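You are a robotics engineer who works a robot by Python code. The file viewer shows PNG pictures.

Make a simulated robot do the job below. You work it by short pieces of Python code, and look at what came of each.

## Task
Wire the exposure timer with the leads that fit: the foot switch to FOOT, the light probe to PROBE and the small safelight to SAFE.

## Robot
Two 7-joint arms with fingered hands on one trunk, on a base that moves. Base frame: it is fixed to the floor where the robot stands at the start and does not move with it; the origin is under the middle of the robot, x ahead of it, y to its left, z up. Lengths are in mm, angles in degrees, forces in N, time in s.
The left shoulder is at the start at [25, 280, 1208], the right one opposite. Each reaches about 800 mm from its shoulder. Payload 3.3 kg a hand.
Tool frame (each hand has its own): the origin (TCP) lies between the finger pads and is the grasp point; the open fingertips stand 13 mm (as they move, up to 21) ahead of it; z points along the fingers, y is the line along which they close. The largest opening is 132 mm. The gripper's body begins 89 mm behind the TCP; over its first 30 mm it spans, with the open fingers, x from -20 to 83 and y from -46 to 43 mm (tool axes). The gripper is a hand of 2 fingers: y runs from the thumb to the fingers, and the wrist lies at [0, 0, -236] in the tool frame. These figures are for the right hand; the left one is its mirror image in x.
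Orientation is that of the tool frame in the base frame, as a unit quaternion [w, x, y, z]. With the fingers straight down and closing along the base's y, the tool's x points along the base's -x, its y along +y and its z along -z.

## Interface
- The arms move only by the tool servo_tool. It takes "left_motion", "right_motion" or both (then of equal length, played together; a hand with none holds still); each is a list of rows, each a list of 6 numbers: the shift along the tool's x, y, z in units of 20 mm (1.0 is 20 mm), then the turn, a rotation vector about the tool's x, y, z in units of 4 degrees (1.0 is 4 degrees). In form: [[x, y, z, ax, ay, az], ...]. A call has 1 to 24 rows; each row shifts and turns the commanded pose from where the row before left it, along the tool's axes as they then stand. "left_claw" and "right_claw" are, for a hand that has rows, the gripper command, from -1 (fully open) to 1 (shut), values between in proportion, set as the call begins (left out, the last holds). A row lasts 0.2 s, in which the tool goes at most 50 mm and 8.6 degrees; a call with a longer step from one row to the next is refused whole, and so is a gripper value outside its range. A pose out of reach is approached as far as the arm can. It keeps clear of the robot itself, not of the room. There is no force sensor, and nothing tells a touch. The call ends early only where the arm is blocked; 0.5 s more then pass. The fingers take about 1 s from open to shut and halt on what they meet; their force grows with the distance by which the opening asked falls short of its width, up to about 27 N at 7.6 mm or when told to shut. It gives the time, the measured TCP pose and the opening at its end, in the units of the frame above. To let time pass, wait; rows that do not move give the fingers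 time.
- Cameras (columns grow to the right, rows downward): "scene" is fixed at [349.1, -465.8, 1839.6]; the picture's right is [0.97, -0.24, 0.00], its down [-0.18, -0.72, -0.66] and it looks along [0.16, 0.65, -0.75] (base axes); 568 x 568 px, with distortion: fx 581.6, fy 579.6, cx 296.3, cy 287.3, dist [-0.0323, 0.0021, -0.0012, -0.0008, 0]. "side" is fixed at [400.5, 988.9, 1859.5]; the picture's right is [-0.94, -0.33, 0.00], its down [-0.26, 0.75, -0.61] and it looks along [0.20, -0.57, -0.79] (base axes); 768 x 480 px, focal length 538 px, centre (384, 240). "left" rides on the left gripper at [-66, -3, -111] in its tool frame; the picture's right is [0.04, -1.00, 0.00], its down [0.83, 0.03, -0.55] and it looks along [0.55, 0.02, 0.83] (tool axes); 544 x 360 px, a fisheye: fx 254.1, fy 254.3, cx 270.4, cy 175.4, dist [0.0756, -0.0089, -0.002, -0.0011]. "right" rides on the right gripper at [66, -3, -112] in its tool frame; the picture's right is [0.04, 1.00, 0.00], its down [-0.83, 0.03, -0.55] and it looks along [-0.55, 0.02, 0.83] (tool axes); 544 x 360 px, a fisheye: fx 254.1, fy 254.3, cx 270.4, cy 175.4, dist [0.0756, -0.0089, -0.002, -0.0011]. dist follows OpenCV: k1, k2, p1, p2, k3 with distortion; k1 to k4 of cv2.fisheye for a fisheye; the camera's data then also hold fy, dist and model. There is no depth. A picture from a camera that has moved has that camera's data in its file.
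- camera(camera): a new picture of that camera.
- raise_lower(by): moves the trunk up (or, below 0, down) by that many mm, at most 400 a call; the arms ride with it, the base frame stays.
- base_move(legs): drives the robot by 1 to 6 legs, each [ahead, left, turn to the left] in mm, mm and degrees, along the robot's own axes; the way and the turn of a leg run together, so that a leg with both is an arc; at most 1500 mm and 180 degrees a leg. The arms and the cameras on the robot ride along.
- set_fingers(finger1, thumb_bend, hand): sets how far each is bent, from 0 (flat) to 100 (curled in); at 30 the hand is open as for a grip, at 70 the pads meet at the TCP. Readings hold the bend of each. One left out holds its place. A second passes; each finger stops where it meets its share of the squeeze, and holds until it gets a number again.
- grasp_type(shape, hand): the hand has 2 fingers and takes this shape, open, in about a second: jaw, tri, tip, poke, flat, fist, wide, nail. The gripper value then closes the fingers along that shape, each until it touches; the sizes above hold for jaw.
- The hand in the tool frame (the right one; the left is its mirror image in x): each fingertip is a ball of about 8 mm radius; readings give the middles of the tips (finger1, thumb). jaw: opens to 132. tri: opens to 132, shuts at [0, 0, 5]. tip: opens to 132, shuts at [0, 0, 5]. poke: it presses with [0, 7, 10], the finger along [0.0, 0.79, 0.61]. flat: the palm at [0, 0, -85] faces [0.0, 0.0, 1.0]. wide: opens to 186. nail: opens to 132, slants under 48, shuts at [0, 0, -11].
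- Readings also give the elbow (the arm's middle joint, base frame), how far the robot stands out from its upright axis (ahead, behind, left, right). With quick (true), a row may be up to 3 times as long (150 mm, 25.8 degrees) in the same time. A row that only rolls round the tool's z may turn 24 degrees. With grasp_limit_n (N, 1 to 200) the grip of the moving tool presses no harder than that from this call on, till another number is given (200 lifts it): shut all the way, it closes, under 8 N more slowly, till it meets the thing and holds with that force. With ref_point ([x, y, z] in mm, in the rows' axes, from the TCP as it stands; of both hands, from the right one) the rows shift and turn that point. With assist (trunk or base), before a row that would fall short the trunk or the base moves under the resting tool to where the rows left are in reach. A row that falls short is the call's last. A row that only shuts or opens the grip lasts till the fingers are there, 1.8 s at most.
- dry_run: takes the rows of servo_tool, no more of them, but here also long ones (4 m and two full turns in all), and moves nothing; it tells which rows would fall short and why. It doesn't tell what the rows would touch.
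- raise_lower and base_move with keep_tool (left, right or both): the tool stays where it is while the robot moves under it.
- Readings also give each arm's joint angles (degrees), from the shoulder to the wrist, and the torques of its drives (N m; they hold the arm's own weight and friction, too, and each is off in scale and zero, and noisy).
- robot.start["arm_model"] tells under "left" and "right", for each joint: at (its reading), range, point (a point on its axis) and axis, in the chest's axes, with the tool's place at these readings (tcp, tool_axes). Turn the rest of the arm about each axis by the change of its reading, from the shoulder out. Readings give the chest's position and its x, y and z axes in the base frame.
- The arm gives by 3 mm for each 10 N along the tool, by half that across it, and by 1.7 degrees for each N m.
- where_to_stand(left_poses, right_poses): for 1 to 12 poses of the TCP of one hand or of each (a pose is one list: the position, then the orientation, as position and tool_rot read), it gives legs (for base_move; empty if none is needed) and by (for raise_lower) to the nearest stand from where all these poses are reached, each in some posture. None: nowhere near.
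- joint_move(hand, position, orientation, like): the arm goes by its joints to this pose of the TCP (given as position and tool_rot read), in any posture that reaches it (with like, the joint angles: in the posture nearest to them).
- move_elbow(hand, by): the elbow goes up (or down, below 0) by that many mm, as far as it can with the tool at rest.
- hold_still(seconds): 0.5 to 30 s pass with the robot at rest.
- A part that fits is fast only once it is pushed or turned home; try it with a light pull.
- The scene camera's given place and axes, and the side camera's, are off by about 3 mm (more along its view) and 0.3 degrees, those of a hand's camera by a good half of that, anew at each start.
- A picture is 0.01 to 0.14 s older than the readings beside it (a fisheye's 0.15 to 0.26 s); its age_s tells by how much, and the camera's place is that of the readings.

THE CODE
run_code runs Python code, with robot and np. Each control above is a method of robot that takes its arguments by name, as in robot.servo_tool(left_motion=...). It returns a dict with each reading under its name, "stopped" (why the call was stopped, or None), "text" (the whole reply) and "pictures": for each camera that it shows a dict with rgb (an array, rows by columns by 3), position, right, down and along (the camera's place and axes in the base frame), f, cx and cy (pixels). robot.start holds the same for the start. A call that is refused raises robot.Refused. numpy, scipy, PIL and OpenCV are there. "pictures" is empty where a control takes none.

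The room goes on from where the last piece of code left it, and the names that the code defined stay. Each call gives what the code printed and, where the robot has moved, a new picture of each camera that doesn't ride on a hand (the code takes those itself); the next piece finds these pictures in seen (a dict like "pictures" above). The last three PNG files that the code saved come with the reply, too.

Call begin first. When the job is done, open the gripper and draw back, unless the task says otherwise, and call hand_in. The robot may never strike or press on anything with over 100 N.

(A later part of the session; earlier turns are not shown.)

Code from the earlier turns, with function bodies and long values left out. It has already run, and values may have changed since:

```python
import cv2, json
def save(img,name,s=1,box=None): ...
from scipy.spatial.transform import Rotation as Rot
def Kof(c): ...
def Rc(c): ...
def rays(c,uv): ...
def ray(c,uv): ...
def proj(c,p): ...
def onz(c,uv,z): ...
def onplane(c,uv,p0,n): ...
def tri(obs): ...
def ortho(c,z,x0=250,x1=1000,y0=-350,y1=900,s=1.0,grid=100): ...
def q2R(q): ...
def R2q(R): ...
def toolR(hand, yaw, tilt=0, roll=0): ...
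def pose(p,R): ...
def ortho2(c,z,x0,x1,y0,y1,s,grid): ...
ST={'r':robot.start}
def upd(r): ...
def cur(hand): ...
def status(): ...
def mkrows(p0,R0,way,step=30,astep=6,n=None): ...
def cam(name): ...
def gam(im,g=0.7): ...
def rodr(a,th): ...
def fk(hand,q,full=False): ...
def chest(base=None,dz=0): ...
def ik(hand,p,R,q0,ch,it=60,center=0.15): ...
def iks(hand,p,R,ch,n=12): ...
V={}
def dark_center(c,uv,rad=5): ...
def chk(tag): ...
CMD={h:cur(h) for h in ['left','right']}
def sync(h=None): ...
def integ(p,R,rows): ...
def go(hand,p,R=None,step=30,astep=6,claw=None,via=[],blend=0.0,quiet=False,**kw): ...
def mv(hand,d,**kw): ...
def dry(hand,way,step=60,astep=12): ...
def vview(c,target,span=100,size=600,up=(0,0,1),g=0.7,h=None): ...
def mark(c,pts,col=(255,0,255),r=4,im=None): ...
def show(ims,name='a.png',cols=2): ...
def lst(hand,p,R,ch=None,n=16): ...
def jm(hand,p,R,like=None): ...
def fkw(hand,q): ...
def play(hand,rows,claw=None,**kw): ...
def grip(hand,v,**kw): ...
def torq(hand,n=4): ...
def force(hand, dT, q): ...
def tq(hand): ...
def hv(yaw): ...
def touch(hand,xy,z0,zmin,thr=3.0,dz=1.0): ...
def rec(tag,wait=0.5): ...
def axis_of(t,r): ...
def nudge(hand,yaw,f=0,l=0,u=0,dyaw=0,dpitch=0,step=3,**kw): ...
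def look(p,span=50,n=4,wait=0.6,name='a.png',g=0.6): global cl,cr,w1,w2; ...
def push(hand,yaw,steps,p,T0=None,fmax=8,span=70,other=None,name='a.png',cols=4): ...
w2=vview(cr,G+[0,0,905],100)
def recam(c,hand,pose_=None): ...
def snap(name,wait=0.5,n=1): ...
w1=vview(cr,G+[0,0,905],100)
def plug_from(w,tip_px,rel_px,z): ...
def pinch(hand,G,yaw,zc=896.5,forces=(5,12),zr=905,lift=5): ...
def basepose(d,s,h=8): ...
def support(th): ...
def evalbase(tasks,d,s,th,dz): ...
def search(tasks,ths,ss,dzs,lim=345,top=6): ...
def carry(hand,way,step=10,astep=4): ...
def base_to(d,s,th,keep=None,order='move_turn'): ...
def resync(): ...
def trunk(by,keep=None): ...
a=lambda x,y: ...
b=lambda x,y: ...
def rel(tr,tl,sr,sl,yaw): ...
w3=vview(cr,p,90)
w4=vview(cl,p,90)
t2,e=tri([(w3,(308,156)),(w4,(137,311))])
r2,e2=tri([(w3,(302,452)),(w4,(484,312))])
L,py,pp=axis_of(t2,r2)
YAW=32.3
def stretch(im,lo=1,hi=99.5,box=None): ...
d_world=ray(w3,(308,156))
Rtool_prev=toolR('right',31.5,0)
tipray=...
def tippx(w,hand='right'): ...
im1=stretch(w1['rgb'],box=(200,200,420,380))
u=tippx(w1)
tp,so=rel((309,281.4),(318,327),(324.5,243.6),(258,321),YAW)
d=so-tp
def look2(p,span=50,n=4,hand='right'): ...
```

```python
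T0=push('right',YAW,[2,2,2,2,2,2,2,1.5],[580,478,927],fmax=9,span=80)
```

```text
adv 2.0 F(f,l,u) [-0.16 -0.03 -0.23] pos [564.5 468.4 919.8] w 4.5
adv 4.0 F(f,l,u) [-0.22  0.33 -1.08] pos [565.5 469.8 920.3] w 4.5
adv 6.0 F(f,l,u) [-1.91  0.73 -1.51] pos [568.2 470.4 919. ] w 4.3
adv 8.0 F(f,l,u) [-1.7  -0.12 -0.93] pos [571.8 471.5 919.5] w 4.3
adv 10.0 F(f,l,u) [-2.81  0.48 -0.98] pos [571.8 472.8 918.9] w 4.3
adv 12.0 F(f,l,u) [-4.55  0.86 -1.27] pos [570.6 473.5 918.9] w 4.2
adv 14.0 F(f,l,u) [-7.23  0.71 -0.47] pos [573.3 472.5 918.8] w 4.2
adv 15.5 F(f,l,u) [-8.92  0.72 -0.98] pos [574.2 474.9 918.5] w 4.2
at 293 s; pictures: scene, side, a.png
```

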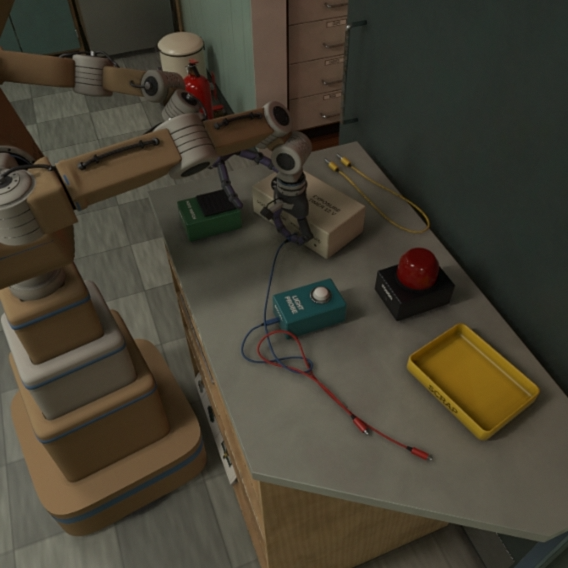

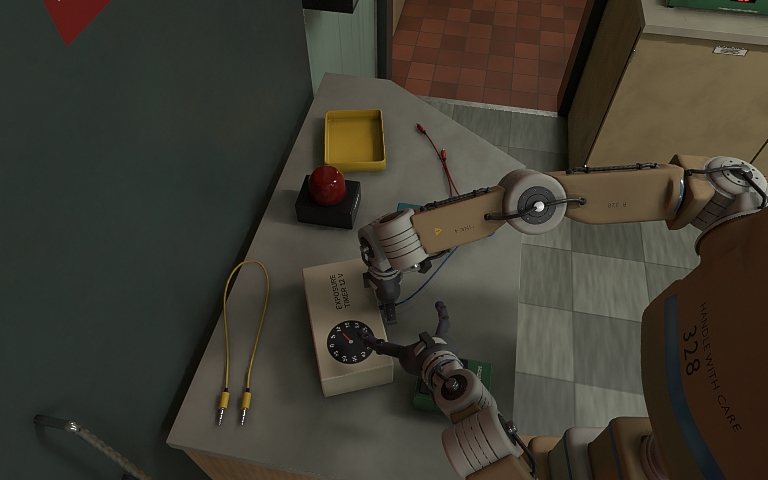

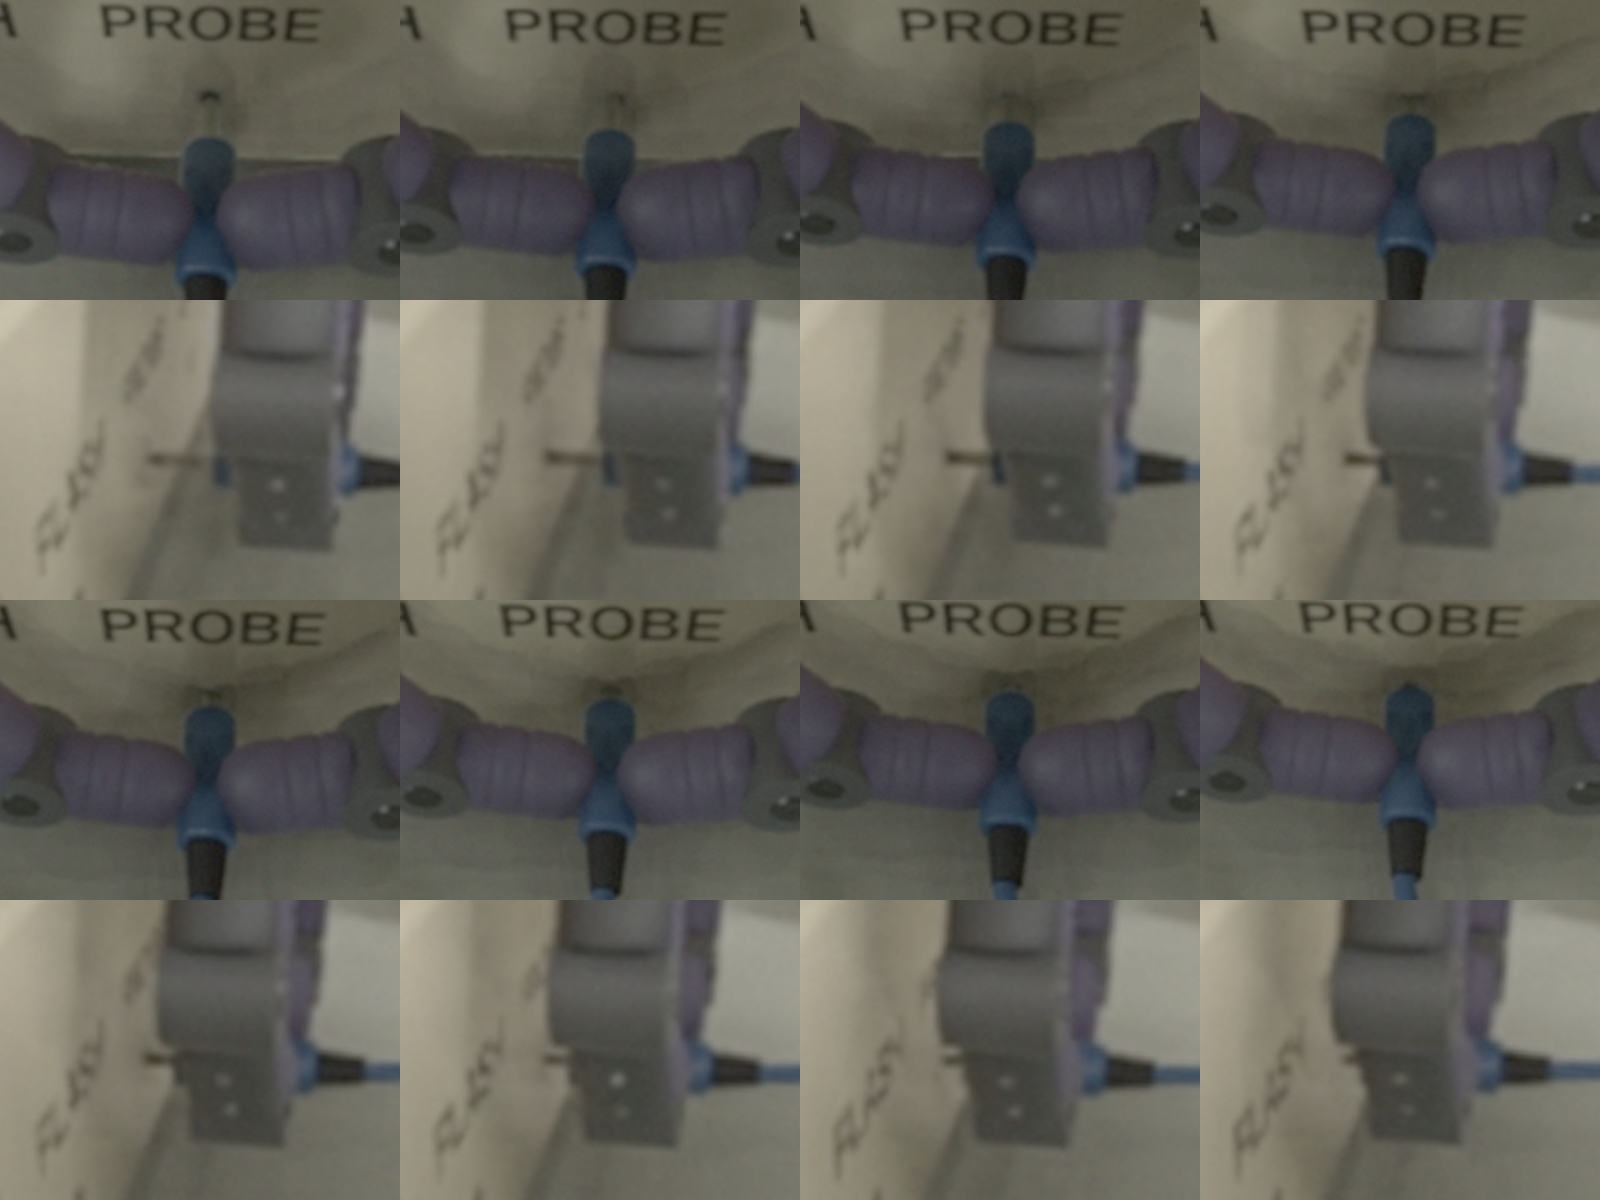

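```python
T0=push('right',YAW,[1.5,1.5,1.5,1.5,1.0,-4,-2.5,-1],[580,478,927],T0=T0,fmax=17,span=80)
```

```text
adv 1.5 F(f,l,u) [-6.47  1.52 -1.26] pos [577.  474.8 918.5] w 4.3
adv 3.0 F(f,l,u) [-7.31  1.63 -1.08] pos [577.1 476.1 920.2] w 4.3
adv 4.5 F(f,l,u) [-6.84 -0.51 -1.16] pos [576.9 476.5 920.2] w 4.3
adv 6.0 F(f,l,u) [-8.55 -0.04 -1.78] pos [577.  476.5 920.2] w 4.3
adv 7.0 F(f,l,u) [-8.98  0.13 -0.59] pos [577.1 476.5 920.2] w 4.3
adv 3.0 F(f,l,u) [-1.79 -0.78 -2.  ] pos [576.9 476.5 920.3] w 4.3
adv 0.5 F(f,l,u) [ 4.04  0.31 -2.3 ] pos [575.9 475.6 919.5] w 4.3
adv -0.5 F(f,l,u) [ 6.   -0.51 -2.26] pos [574.6 477.6 921. ] w 4.1
at 301 s; pictures: scene, side, a.png
```

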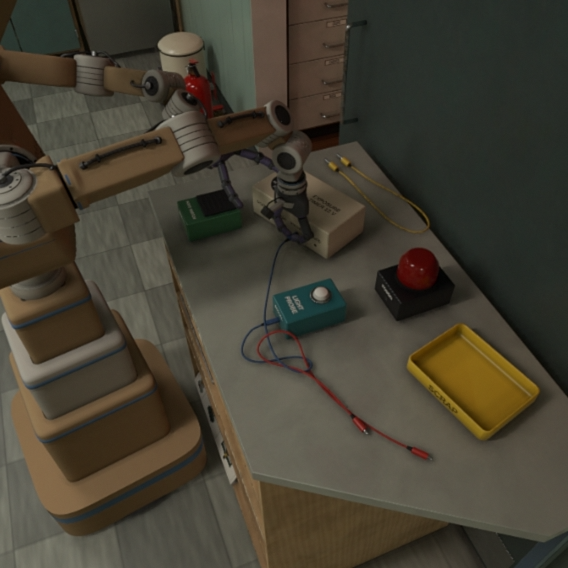

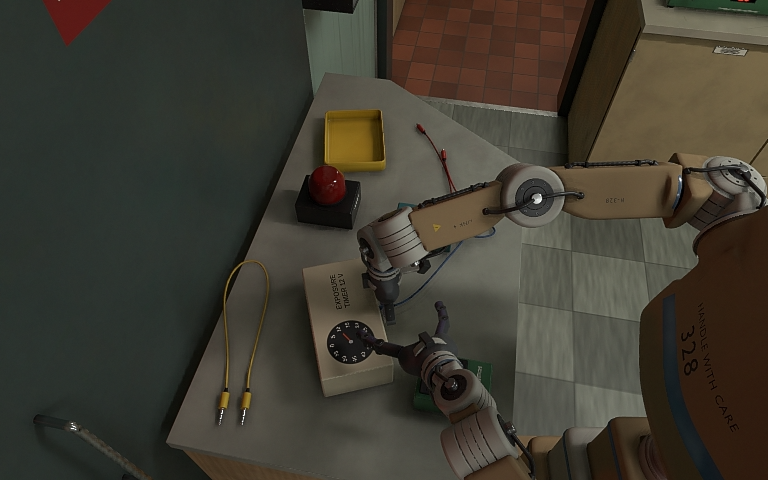

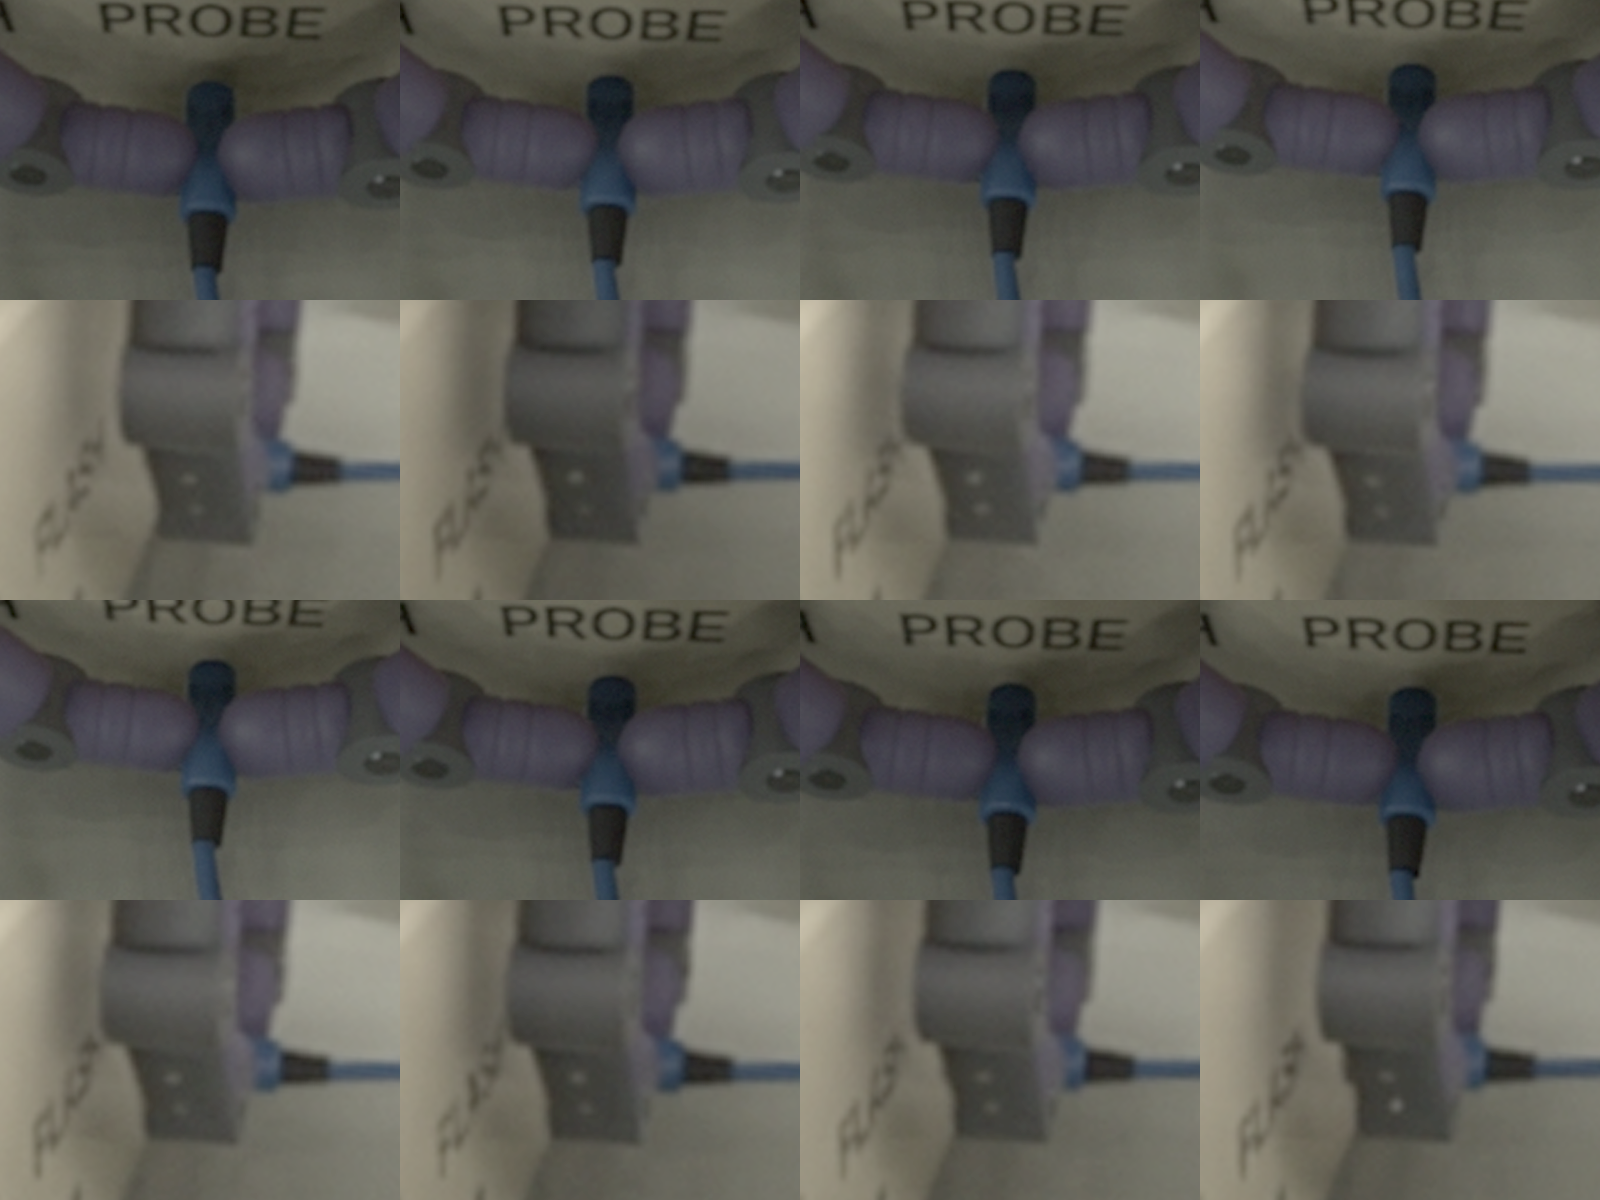

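```python
T0=push('right',YAW,[5,2.5,2,-6.5],[580,478,927],T0=T0,fmax=17,span=80,name='b.png')
grip('right',0.55,grasp_limit_n=200)
nudge('right',YAW,f=-6,u=4,step=3)
mv('right',-hv(YAW)*25+[0,0,60],step=12)
look([575,475,926],90)
```

```text
adv 5.0 F(f,l,u) [-6.39  0.14 -1.31] pos [575.2 478.  920.5] w 4.1
adv 7.5 F(f,l,u) [-11.13  -0.54  -1.2 ] pos [577.7 477.2 919.1] w 4.4
adv 9.5 F(f,l,u) [-10.92  -2.11  -1.  ] pos [577.8 477.5 919. ] w 4.5
adv 3.0 F(f,l,u) [-0.6   0.24 -1.33] pos [577.6 476.9 919.1] w 4.5
right claw 0.55 w 30.1 [66.0, 50.0] [[0.8, 23.5, -10.5], [0.8, -24.2, -12.2]]
right at [571.5 473.3 923.3] err [-1.87 -0.23 -0.21] rot err [-0.04  0.03 -0.  ] w 30.0
right at [549.1 460.2 983.7] err [-3.14  0.03  0.19] rot err [ 0.14 -0.16 -0.  ] w 30.0
at 312 s; pictures: scene, side, b.png, a.png
```

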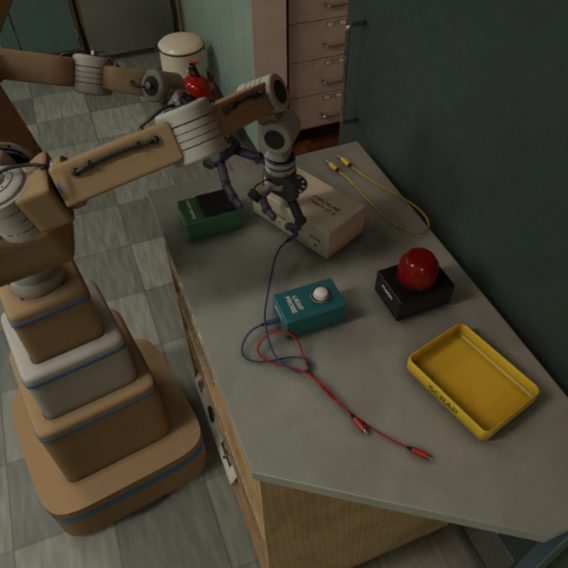

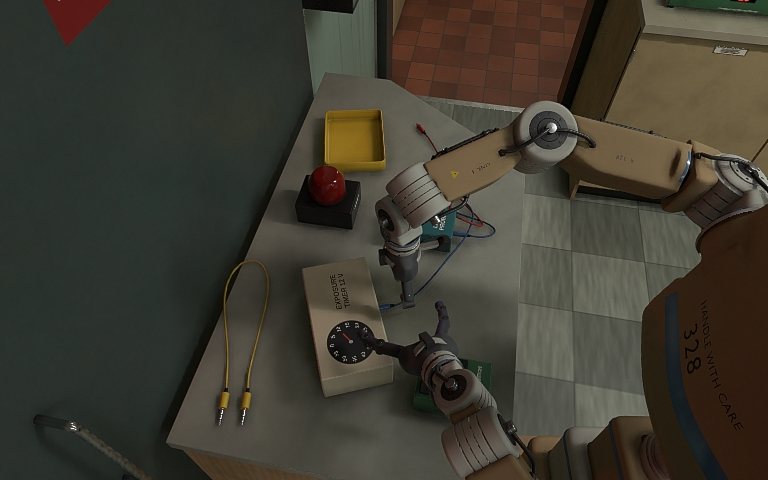

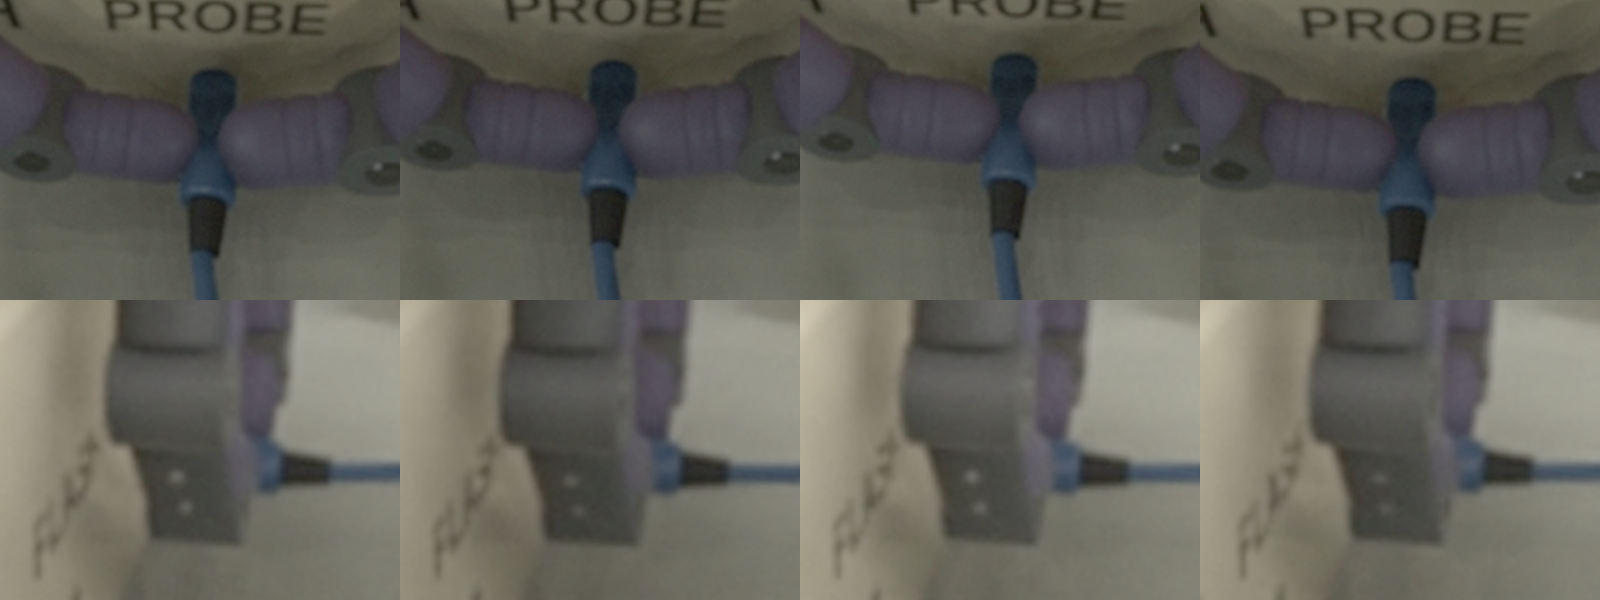

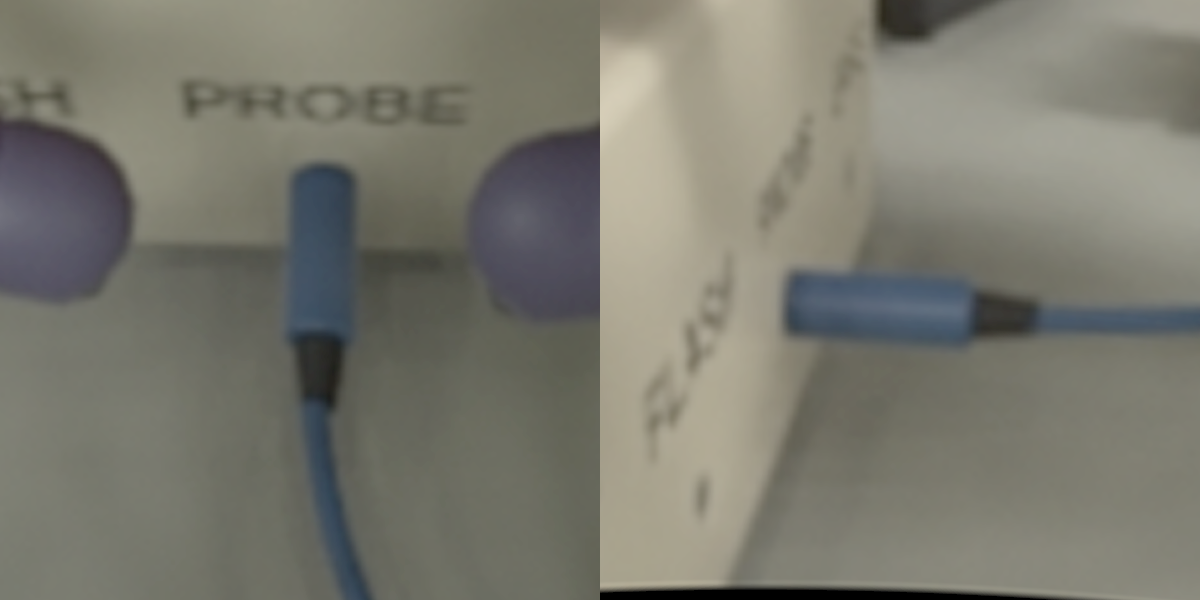

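```python
go('left',[400,720,1130],toolR('left',-48,55),step=30,via=[([490,600,1080],toolR('left',-48,60))])
go('right',[470,380,1080],toolR('right',20,10),step=30)
save(ortho2(seen['scene'],905,350,850,-250,500,1.8,100),'a.png')
q0=[96,10,-120,50,-70,25,60]
print('POWER');res=search([('right',[712,248,919],toolR('right',8.5,0),q0),('right',[650,240,990],toolR('right',8.5,0),q0)],[40,50,60,70],[100,200,300,400],[-40,-100,-160],top=5)
print('red');res=search([('right',[660,-80,897],toolR('right',-40,0),[96,10,-120,50,-70,25,120]),('right',[575,0,897],toolR('right',-50,0),[96,10,-120,50,-70,25,120])],[20,35,50],[0,100,200],[-40,-100],top=5)
```

```text
left at [ 400.2  721.1 1130.3] err [0.2 1.1 0.3] rot err [ 0.18  0.16 -0.23] w 130.7
right at [ 465.7  378.5 1078. ] err [-4.3 -1.5 -2. ] rot err [-0.01 -0.02  0.  ] w 30.0
POWER
(23.0, 38, 300, 60, -40, [([-8, 109, -24, 76, -61, 25, 50], 0.0, 23), ([14, 124, -40, 101, -60, 28, 62], 0.0, 23)])
(15.0, 38, 400, 60, -40, [([27, 105, -56, 65, -69, 24, 28], 0.0, 15), ([35, 124, -60, 92, -69, 27, 41], 0.0, 15)])
(0.0, 29, 200, 50, -40, [([102, 49, -123, 41, -79, 23, 41], 0.0, 5), ([128, 59, -133, 78, -84, 20, 62], 0.0, 0)])
(0.0, 29, 200, 50, -100, [([113, 46, -134, 40, -84, 31, 39], 0.0, 0), ([140, 51, -147, 75, -84, 31, 60], 0.0, 0)])
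(0.0, 29, 400, 50, -40, [([109, 73, -124, 39, -84, 16, 14], 0.0, 0), ([-2, 121, -29, 86, -60, 33, 47], 0.0, 24)])
red
(18.0, 29, 200, 50, -40, [([48, 109, -76, 78, -66, 18, 72], 0.0, 18), ([50, 115, -74, 113, -64, 6, 110], 0.0, 20)])
(10.0, 47, 0, 20, -40, [([98, 25, -119, 49, -74, 22, 94], 0.0, 10), ([100, 23, -113, 74, -73, 13, 130], 0.0, 11)])
(9.0, 47, 100, 20, -40, [([99, 39, -118, 54, -75, 19, 83], 0.0, 9), ([102, 40, -114, 86, -74, 10, 123], 0.0, 10)])
(7.0, 47, 0, 20, -100, [([108, 24, -126, 53, -77, 29, 95], 0.0, 7), ([110, 22, -118, 77, -74, 22, 132], 0.0, 10)])
(7.0, 47, 200, 20, -40, [([98, 46, -121, 42, -77, 22, 65], 0.0, 7), ([104, 55, -115, 88, -76, 8, 110], 0.0, 8)])
at 317 s; pictures: scene, side, a.png
```

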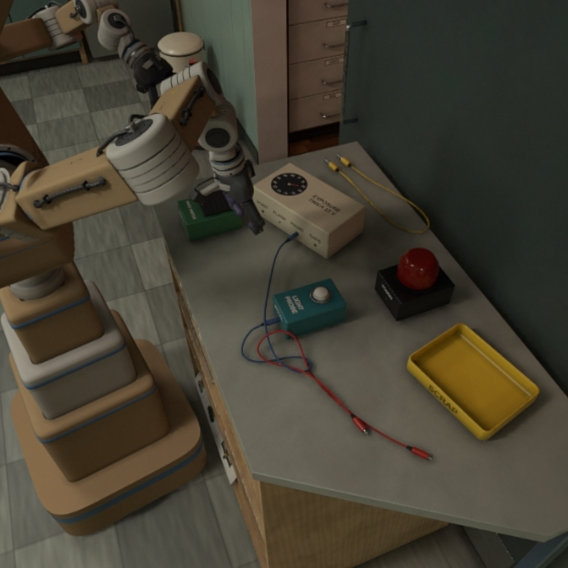

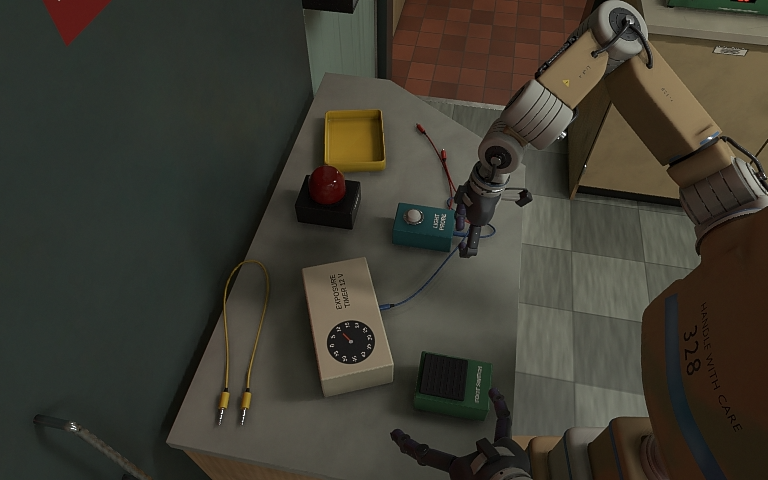

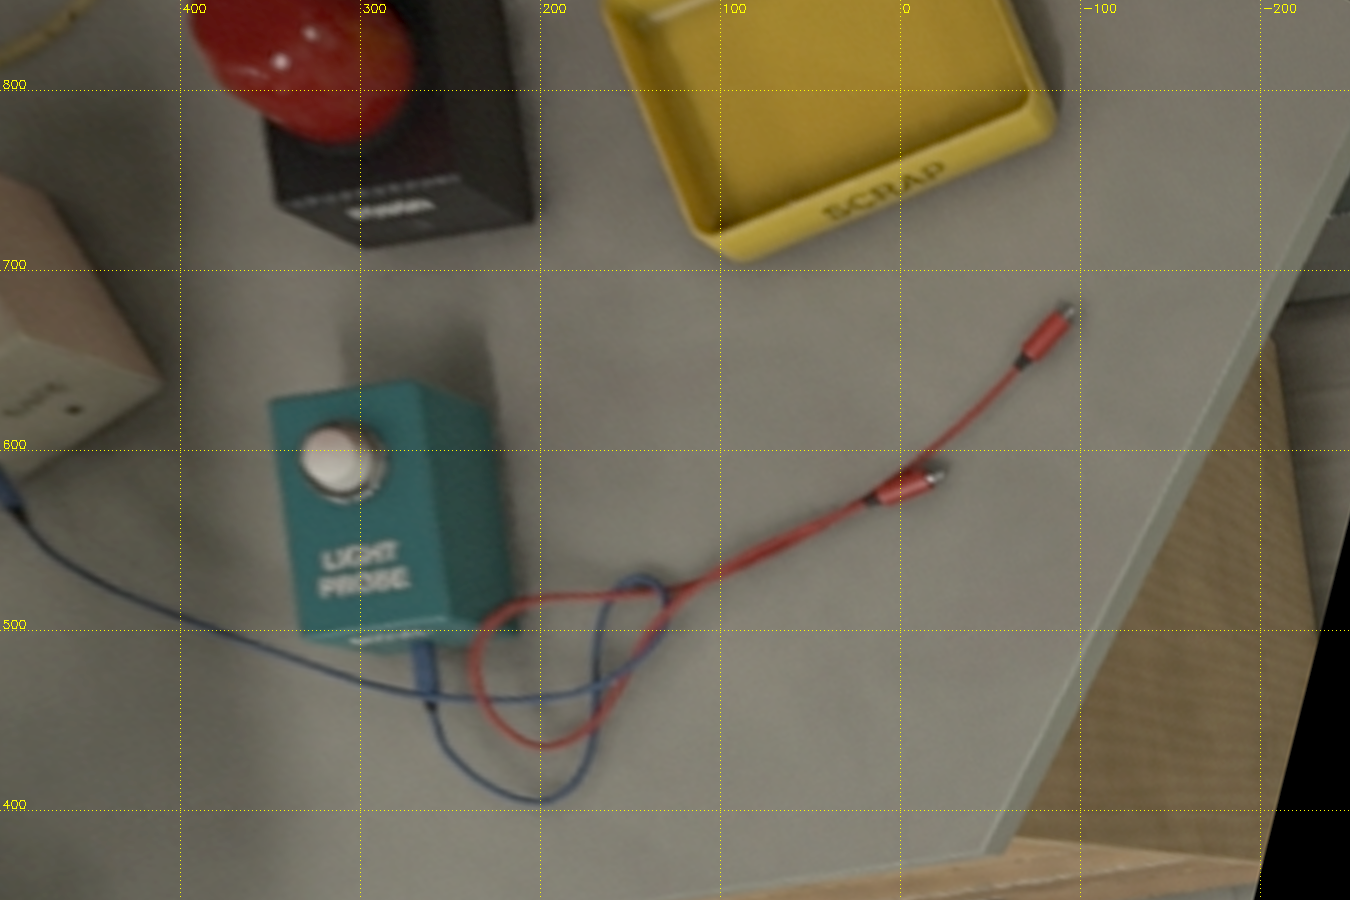

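```python
base_to(25,200,50)
status()
way=[([500,250,1060],toolR('right',30,0)),([475,160,985],toolR('right',20,0))]
if dry('right',way): go('right',*way[1],via=way[:1],blend=.5)
grip('right',-1)
c=snap('right',n=3); V['tg1']=c
show([vview(c,[485,160,915],200,1000)],cols=1); status()
```

```text
legs [[-98.3, -345.5, 0.0], [0.0, 0.0, 40.2]] -> d,s,th 27.312723757929405 203.6810131576408 49.5 stopped None []
left [ 216.   586.4 1131. ] z [ 0.81 -0.12 -0.58] x [ 0.57 -0.08  0.82] w 130.7 q [77.0, 32.0, -54.7, 112.3, -65.6, -9.5, 5.7] elb [-203.4, 660.7, 1212.1]
right [ 485.1  365.3 1077.8] z [ 0.09  0.15 -0.98] x [-0.5  -0.85 -0.18] w 30.0 q [131.7, 45.3, -119.2, 113.1, -75.5, 16.9, 62.3] elb [503.1, 116.9, 1393.8]
base [-1.3, 205.5, 57.4] chest [1.8, 208.4, 1256.4] trunk [-539.0, 222.0] t 322.0 stopped None
5 rows: right hand would fall short: row 5 (row 5: joint 3, 5 at its end (1 is at the shoulder); short by 7.0 mm and 1.0 degrees; another posture of the arm reaches the last pose; with assist the robot looks for a place from which the rows are in reach)
right fingertips at the last pose, as now bent (base frame): [[468.0, 184.0, 997.0], [483.0, 140.0, 998.0]]
right claw -1 w 131.5 [30.0, 30.0] [[-0.2, 74.0, 5.5], [0.0, -75.7, 5.8]]
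left [ 216.1  586.4 1130.9] z [ 0.81 -0.12 -0.58] x [ 0.57 -0.08  0.82] w 130.7 q [77.0, 32.1, -54.7, 112.3, -65.6, -9.5, 5.7] elb [-203.4, 660.7, 1212.1]
right [ 485.1  365.3 1077.8] z [ 0.09  0.15 -0.98] x [-0.5  -0.85 -0.18] w 131.5 q [131.7, 45.3, -119.2, 113.1, -75.5, 16.9, 62.3] elb [503.1, 116.9, 1393.8]
base [-1.2, 205.5, 57.4] chest [1.8, 208.4, 1256.4] trunk [-539.0, 222.0] t 324.0 stopped None
at 324 s; pictures: scene, side, a.png
```

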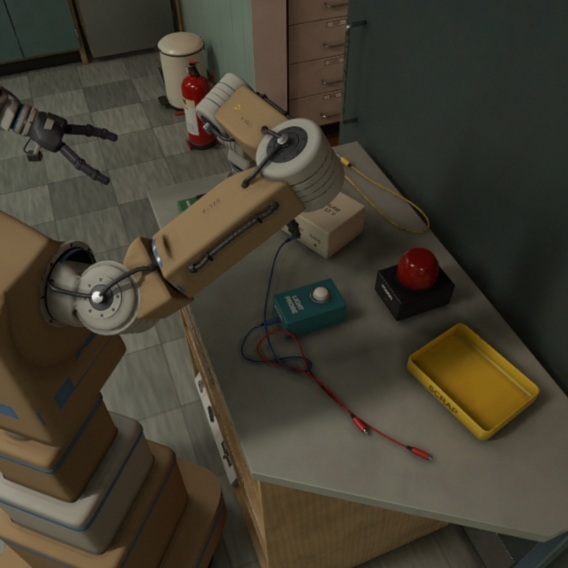

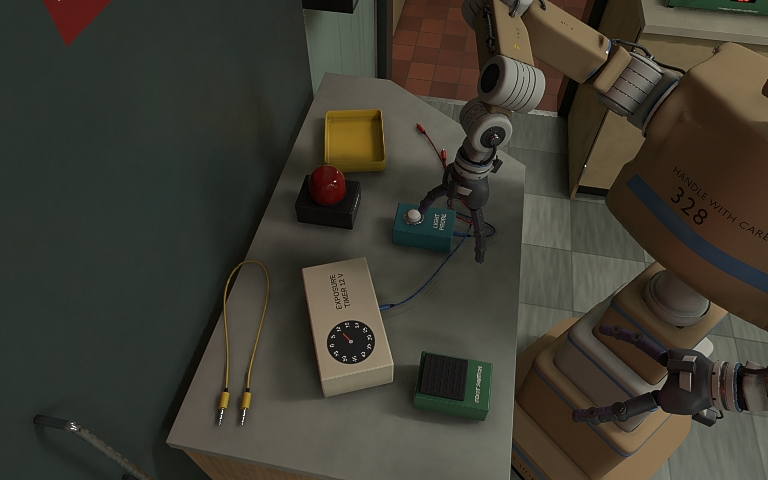

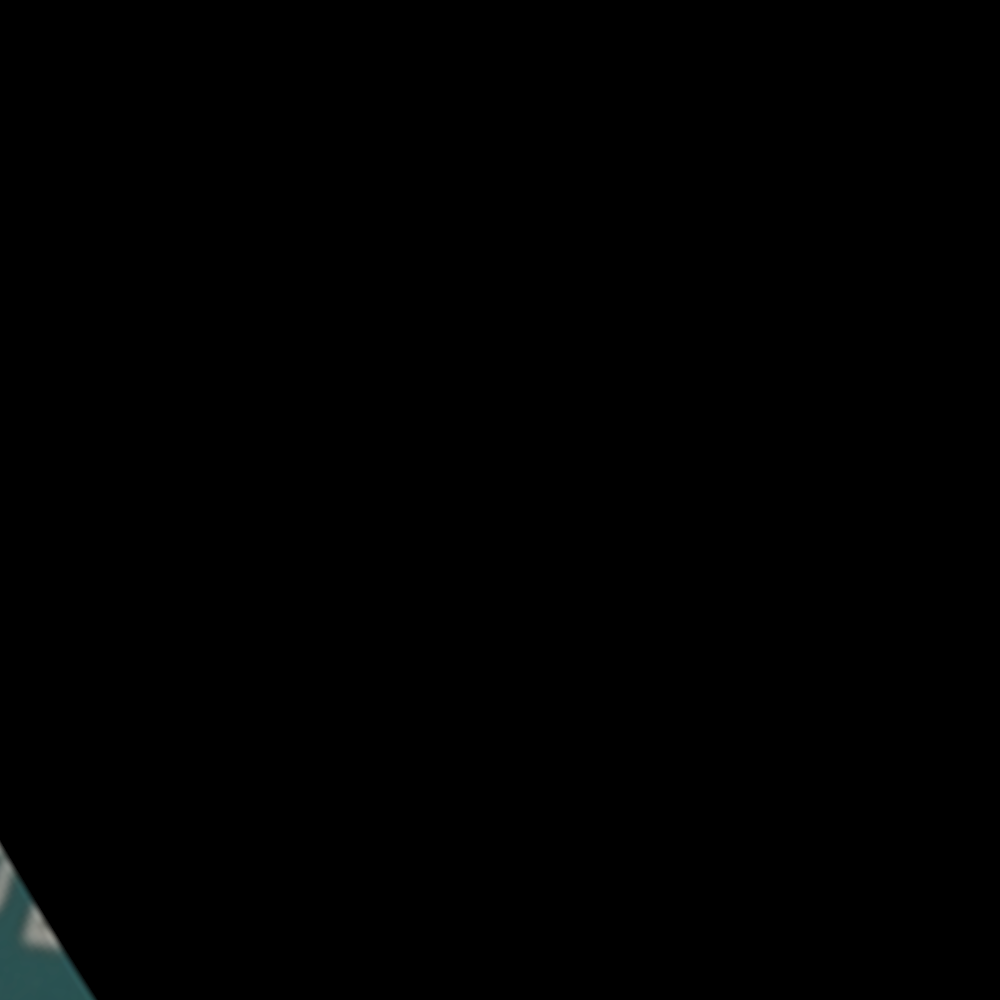

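```python
for name,p,yaw,tilt in [('view',[490,160,985],20,0),('hover',[560,150,1060],10,0),('R1',[662,-78,897],-42,0),('R2',[580,0,897],-70,0),('POWER',[712,248,919],8.5,0),('pull',[720,-150,1050],-45,0),('pull2',[650,-200,1200],-45,0)]:
    print(name);lst('right',p,toolR('right',yaw,tilt),n=20)
```

```text
view
    [120, -8, 111, 137, 58, 9, 91] 7 elbow [ 378.  296. 1392.]
    [-12, 121, -4, 137, -56, 9, 89] 7 elbow [ 491.  -13. 1396.]
hover
    [-1, 128, -9, 119, -61, 28, 82] 19 elbow [ 462.  -26. 1431.]
R1
    [24, 106, -70, 78, -47, 23, 84] 37 elbow [ 483.  -95. 1312.]
    [-19, 116, -61, 83, -8, 31, 107] 31 elbow [ 505.  -37. 1349.]
R2
    [44, 110, -77, 109, -56, 4, 130] 28 elbow [ 463. -121. 1314.]
    [138, 45, 122, 112, 17, 10, 154] 18 elbow [ 512.   66. 1384.]
    [112, 35, 114, 110, 51, 5, 165] 7 elbow [ 522.  149. 1326.]
POWER
    [103, 26, 135, 52, 52, 38, 142] 12 elbow [ 507.  204. 1290.]
    [94, 46, -120, 34, -76, 24, 40] 8 elbow [ 529.  155. 1254.]
    [43, 26, 28, 63, -5, -112, -74] 3 elbow [ 469.  156. 1083.]
    [-66, 142, -3, 62, -16, 45, 91] 0 elbow [ 520.  160. 1320.]
pull
    [-10, 117, -60, 49, -39, 63, 80] 30 elbow [ 495.  -47. 1362.]
    [-12, 121, -75, 56, 0, 64, 110] 26 elbow [ 490.  -42. 1378.]
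    [37, 88, 69, 8, -69, -106, -8] 6 elbow [ 495.  -87. 1273.]
    [165, 67, 129, 40, -54, 64, 67] 5 elbow [ 504.  -42. 1343.]
    [166, 59, 100, 55, 14, 64, 121] 4 elbow [ 492.  -41. 1376.]
    [71, 77, -1, 13, 70, -112, -132] 3 elbow [ 526.  -21. 1260.]
    [-17, 92, 116, 2, -68, -99, -10] 0 elbow [ 492.  -87. 1292.]
pull2
    [-3, 131, -79, 45, -53, 84, 56] 16 elbow [ 457.  -44. 1427.]
    [2, 138, -97, 57, 18, 80, 115] 9 elbow [ 426.  -54. 1453.]
    [2, 138, -90, 58, -8, 80, 95] 9 elbow [ 428.  -48. 1455.]
    [169, 55, 98, 32, -67, 95, 40] 1 elbow [ 481.  -40. 1395.]
at 324 s; pictures: none, as the robot has not moved
```

```python
def jpath(hand,p,R,like,n=4,do=True,zmin=1040):
    q0=np.array(ST['r'][hand+'_joint angles']); q1,e,m,_=ik(hand,p,R,like,chest(),center=0.02); print('goal',np.round(q1),e,m)
    low=1e9
    for s in np.linspace(0,1,9):
        t,Rt,pts=fkw(hand,q0+s*(q1-q0)); low=min(low,t[2]); print('  ',round(s,2),t,Rt[:,2],'elb',pts[3])
    if not do or low<zmin or e>2: print('not moved'); return False
    for s in np.linspace(0,1,n+1)[1:]:
        q=q0+s*(q1-q0); t,Rt,pts=fkw(hand,q)
        if s==1: t,Rt=np.array(p,float),R
        jm(hand,t,Rt,q)
    resync(); return True
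jpath('right',[570,150,1090],toolR('right',10,0),[-1,128,-9,119,-61,28,82])
```

```text
goal [ -0. 131.  -8. 115. -63.  33.  78.] 1.3923737144427707e-13 15.54207394124964
   0.0 [ 485.24  363.88 1079.39] [ 0.09  0.15 -0.98] elb [ 503.92  117.44 1391.34]
   0.12 [ 445.29  358.43 1038.49] [-0.18  0.2  -0.96] elb [ 531.9    93.2  1325.86]
   0.25 [ 434.    339.67 1015.86] [-0.36  0.27 -0.89] elb [ 539.85   49.7  1274.75]
   0.38 [ 448.55  306.37 1002.18] [-0.41  0.35 -0.84] elb [ 531.4    -4.08 1248.73]
   0.5 [478.83 258.65 996.92] [-0.38  0.4  -0.83] elb [ 512.54  -55.68 1253.12]
   0.62 [ 513.66  204.06 1005.22] [-0.29  0.39 -0.88] elb [ 490.27  -91.69 1286.19]
   0.75 [ 544.48  157.94 1029.7 ] [-0.18  0.3  -0.94] elb [ 470.8  -100.96 1339.04]
   0.88 [ 565.27  137.07 1063.44] [-0.08  0.16 -0.98] elb [ 457.87  -77.49 1397.49]
   1.0 [ 569.95  149.99 1090.03] [-0.  0. -1.] elb [ 451.74  -22.25 1445.44]
not moved
at 324 s; pictures: none, as the robot has not moved
```

```python
trunk(100)
jpath('right',[570,150,1190],toolR('right',10,0),[-1,128,-9,119,-61,28,82])
trunk(-100)
way=[([490,160,990],toolR('right',20,0))]
if dry('right',way): go('right',*way[0],blend=.5)
c=snap('right',n=3); V['tg1']=c
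show([vview(c,[485,160,915],200,1000)],cols=1); status()
```

```text
trunk [0.7, 205.9, 1353.7] None
goal [ -1. 132.  -7. 114. -63.  34.  78.] 1.2710574864626038e-13 15.213072221776287
   0.0 [ 484.77  363.56 1179.31] [ 0.09  0.16 -0.98] elb [ 512.09  120.47 1466.72]
   0.12 [ 456.19  351.08 1138.45] [-0.17  0.2  -0.97] elb [ 534.45   88.46 1406.14]
   0.25 [ 451.41  326.52 1114.1 ] [-0.32  0.27 -0.91] elb [ 538.5    40.74 1362.27]
   0.38 [ 467.11  289.08 1100.01] [-0.37  0.34 -0.86] elb [ 528.15  -13.54 1343.68]
   0.5 [ 494.76  240.54 1096.69] [-0.34  0.38 -0.86] elb [ 509.13  -62.74 1353.73]
   0.62 [ 525.32  189.2  1107.86] [-0.25  0.36 -0.9 ] elb [ 487.76  -95.04 1389.49]
   0.75 [ 551.73  149.11 1133.74] [-0.16  0.28 -0.95] elb [ 469.36 -101.11 1442.08]
   0.88 [ 568.55  134.13 1166.26] [-0.07  0.15 -0.99] elb [ 456.98  -76.34 1498.4 ]
   1.0 [ 569.97  150.02 1190.04] [-0.  0. -1.] elb [ 450.6   -22.22 1544.15]
right jm [ 451.3  327.5 1114.4] err [-0.11  0.98  0.3 ] [-0.05  0.27  0.08] [100.5, 69.0, -91.7, 112.9, -75.5, 21.6, 65.8] None
right jm [ 496.   240.2 1092. ] err [ 0.41 -0.44 -0.  ] [-0.13  0.3  -0.09] [79.9, 89.9, -75.1, 112.6, -74.1, 25.2, 69.1] None
right jm [ 552.6  148.2 1126.4] err [ 1.28 -0.34  0.15] [ 0.06  0.14 -0.17] [31.3, 111.1, -33.6, 113.5, -67.9, 29.5, 73.3] None
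right jm [ 570.6  149.6 1189.8] err [ 0.6 -0.4 -0.2] [ 0.1   0.12 -0.02] [0.3, 131.0, -5.9, 113.5, -66.0, 34.9, 76.4] None
trunk [2.1, 206.6, 1247.6] None
3 rows: every row is in reach
right at [487.  157.4 990.1] err [-3.  -2.6  0.1] rot err [ 0.04 -0.23  0.04] w 131.5
left [ 216.6  586.4 1130.7] z [ 0.81 -0.12 -0.58] x [ 0.57 -0.08  0.82] w 130.7 q [75.6, 29.6, -48.9, 111.3, -71.2, -10.0, 5.7] elb [-194.7, 659.8, 1195.3]
right [487.2 157.5 990.1] z [ 0.  0. -1.] x [-0.94 -0.34 -0.  ] w 131.5 q [-5.7, 118.9, -2.5, 138.0, -62.0, 11.7, 89.5] elb [482.5, -28.5, 1379.1]
base [-1.2, 205.5, 57.4] chest [2.5, 205.5, 1245.8] trunk [-528.0, 233.0] t 337.7 stopped None
at 338 s; pictures: scene, side, a.png
```

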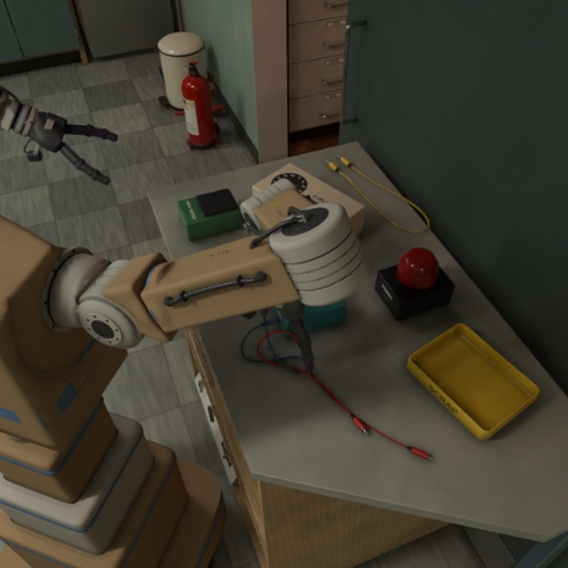

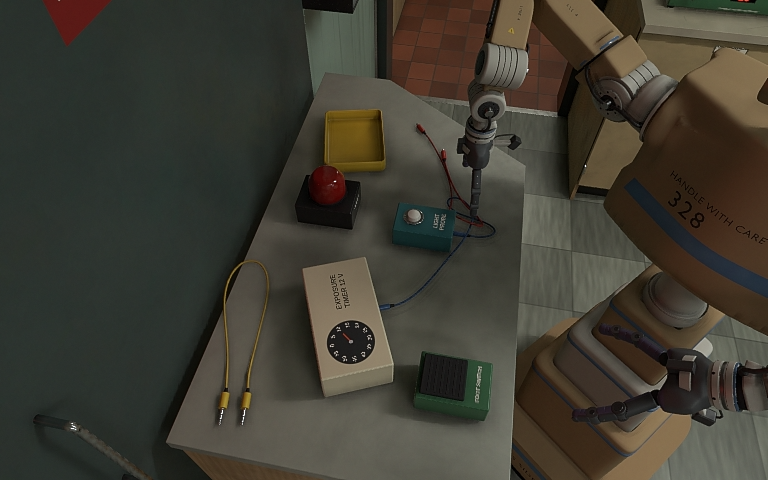

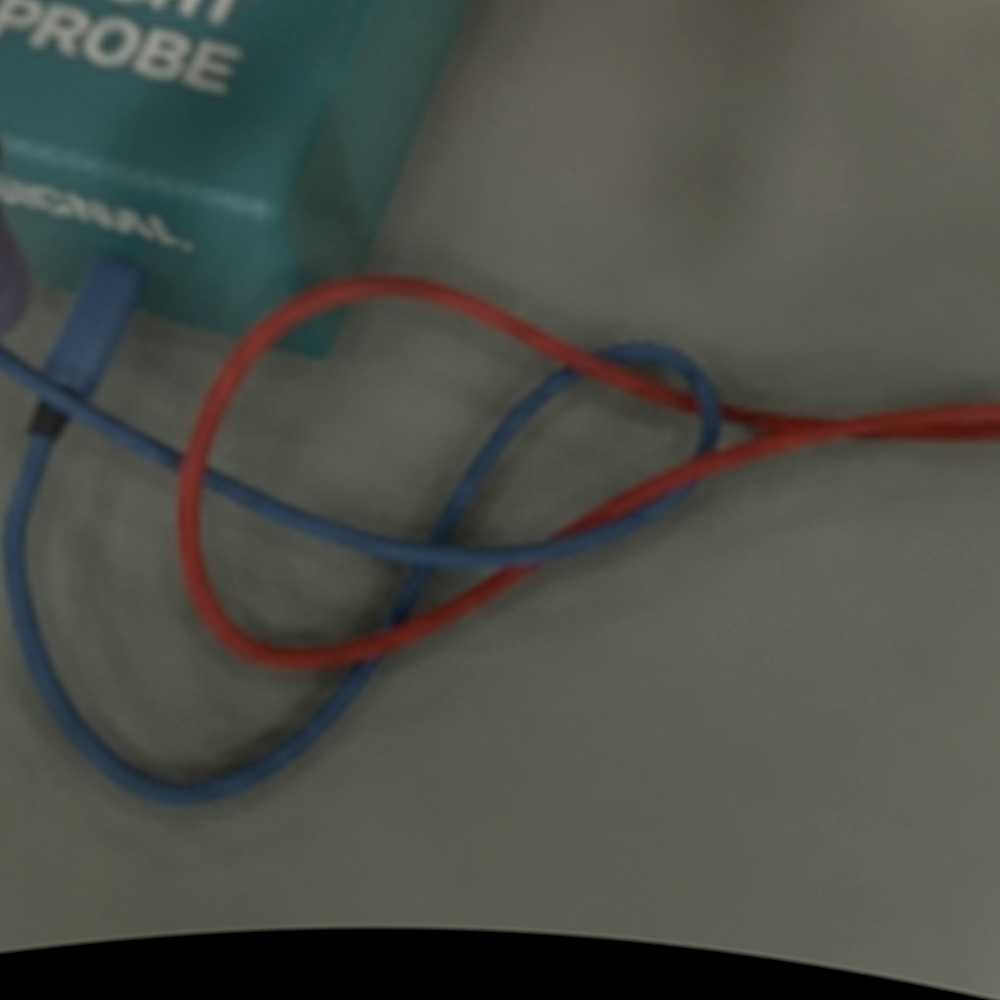

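```python
tasks=[('right',[712,248,919],toolR('right',8.5,0),[-8,109,-24,76,-61,25,50]),('right',[662,-78,897],toolR('right',-42,0),[24,106,-70,78,-47,23,84]),('right',[660,120,960],toolR('right',0,0),[0,115,-30,90,-60,25,70])]
res=search(tasks,[55,60,65],[240,280,320],[0,30],lim=340,top=6)
```

```text
(26.0, 33, 240, 60, 0, [([-37, 114, -5, 77, -49, 28, 64], 0.0, 29), ([38, 118, -110, 78, -23, 33, 87], 0.0, 29), ([21, 121, -60, 100, -49, 22, 65], 0.0, 26)])
(25.0, 28, 320, 55, 0, [([-41, 115, -6, 70, -46, 33, 57], 0.0, 25), ([40, 108, -115, 56, -22, 46, 81], 0.0, 32), ([16, 119, -60, 89, -48, 28, 54], 0.0, 28)])
(24.0, 33, 280, 60, 0, [([-26, 110, -15, 76, -51, 27, 58], 0.0, 33), ([45, 116, -119, 68, -23, 39, 82], 0.0, 28), ([25, 123, -68, 97, -47, 25, 59], 0.0, 24)])
(20.0, 33, 240, 60, 30, [([-46, 114, -2, 75, -43, 27, 67], 0.0, 20), ([38, 113, -116, 76, -15, 32, 92], 0.0, 31), ([20, 117, -62, 99, -46, 19, 66], 0.0, 30)])
(20.0, 41, 240, 65, 0, [([-10, 109, -29, 83, -52, 23, 62], 0.0, 32), ([49, 124, -122, 78, -23, 33, 83], 0.0, 23), ([31, 127, -75, 104, -46, 22, 64], 0.0, 20)])
(19.0, 28, 280, 55, 0, [([-47, 119, -1, 71, -44, 33, 63], 0.0, 19), ([32, 111, -103, 68, -26, 39, 83], 0.0, 36), ([11, 118, -51, 93, -50, 25, 60], 0.0, 29)])
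at 338 s; pictures: none, as the robot has not moved
```

```python
go('right',[580,60,1060],toolR('right',-10,0),blend=.5)
base_to(30,270,60)
trunk(10)
grip('right',0.62)
way=[([640,0,1030],toolR('right',-25,0)),([660,-76,945],toolR('right',-42,0))]
if dry('right',way): go('right',*way[1],via=way[:1],blend=.5)
cr=snap('right',n=3); w1=vview(cr,[662,-78,906],110,900); show([w1],cols=1); status()
```

```text
right at [ 581.    59.3 1057.4] err [ 1.  -0.7 -2.6] rot err [ 0.21 -0.25  0.02] w 131.5
legs [[52.0, 41.2, 0.0], [0.0, 0.0, 10.6]] -> d,s,th 26.953567719213844 262.20050569593826 60.2 stopped None []
trunk [-6.9, 272.7, 1255.0] None
right claw 0.62 w 23.7 [69.0, 52.0] [[0.1, 19.0, -10.9], [0.2, -20.7, -11.8]]
7 rows: every row is in reach
right at [661.4 -75.6 943.9] err [ 1.4  0.4 -1.1] rot err [-0.07  0.15  0.27] w 24.3
left [ 135.7  687.1 1141.2] z [ 0.82  0.03 -0.58] x [0.58 0.02 0.82] w 130.7 q [75.3, 29.6, -48.8, 110.8, -71.2, -9.9, 5.1] elb [-279.7, 680.6, 1204.2]
right [661.5 -75.9 944. ] z [ 0. -0. -1.] x [-0.75  0.67 -0.  ] w 24.3 q [56.3, 121.1, -104.8, 64.8, -53.7, 33.5, 62.4] elb [463.1, -13.7, 1323.4]
base [-9.8, 263.4, 68.2] chest [-5.7, 271.4, 1255.7] trunk [-538.0, 223.0] t 349.7 stopped None
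at 350 s; pictures: scene, side, a.png
```

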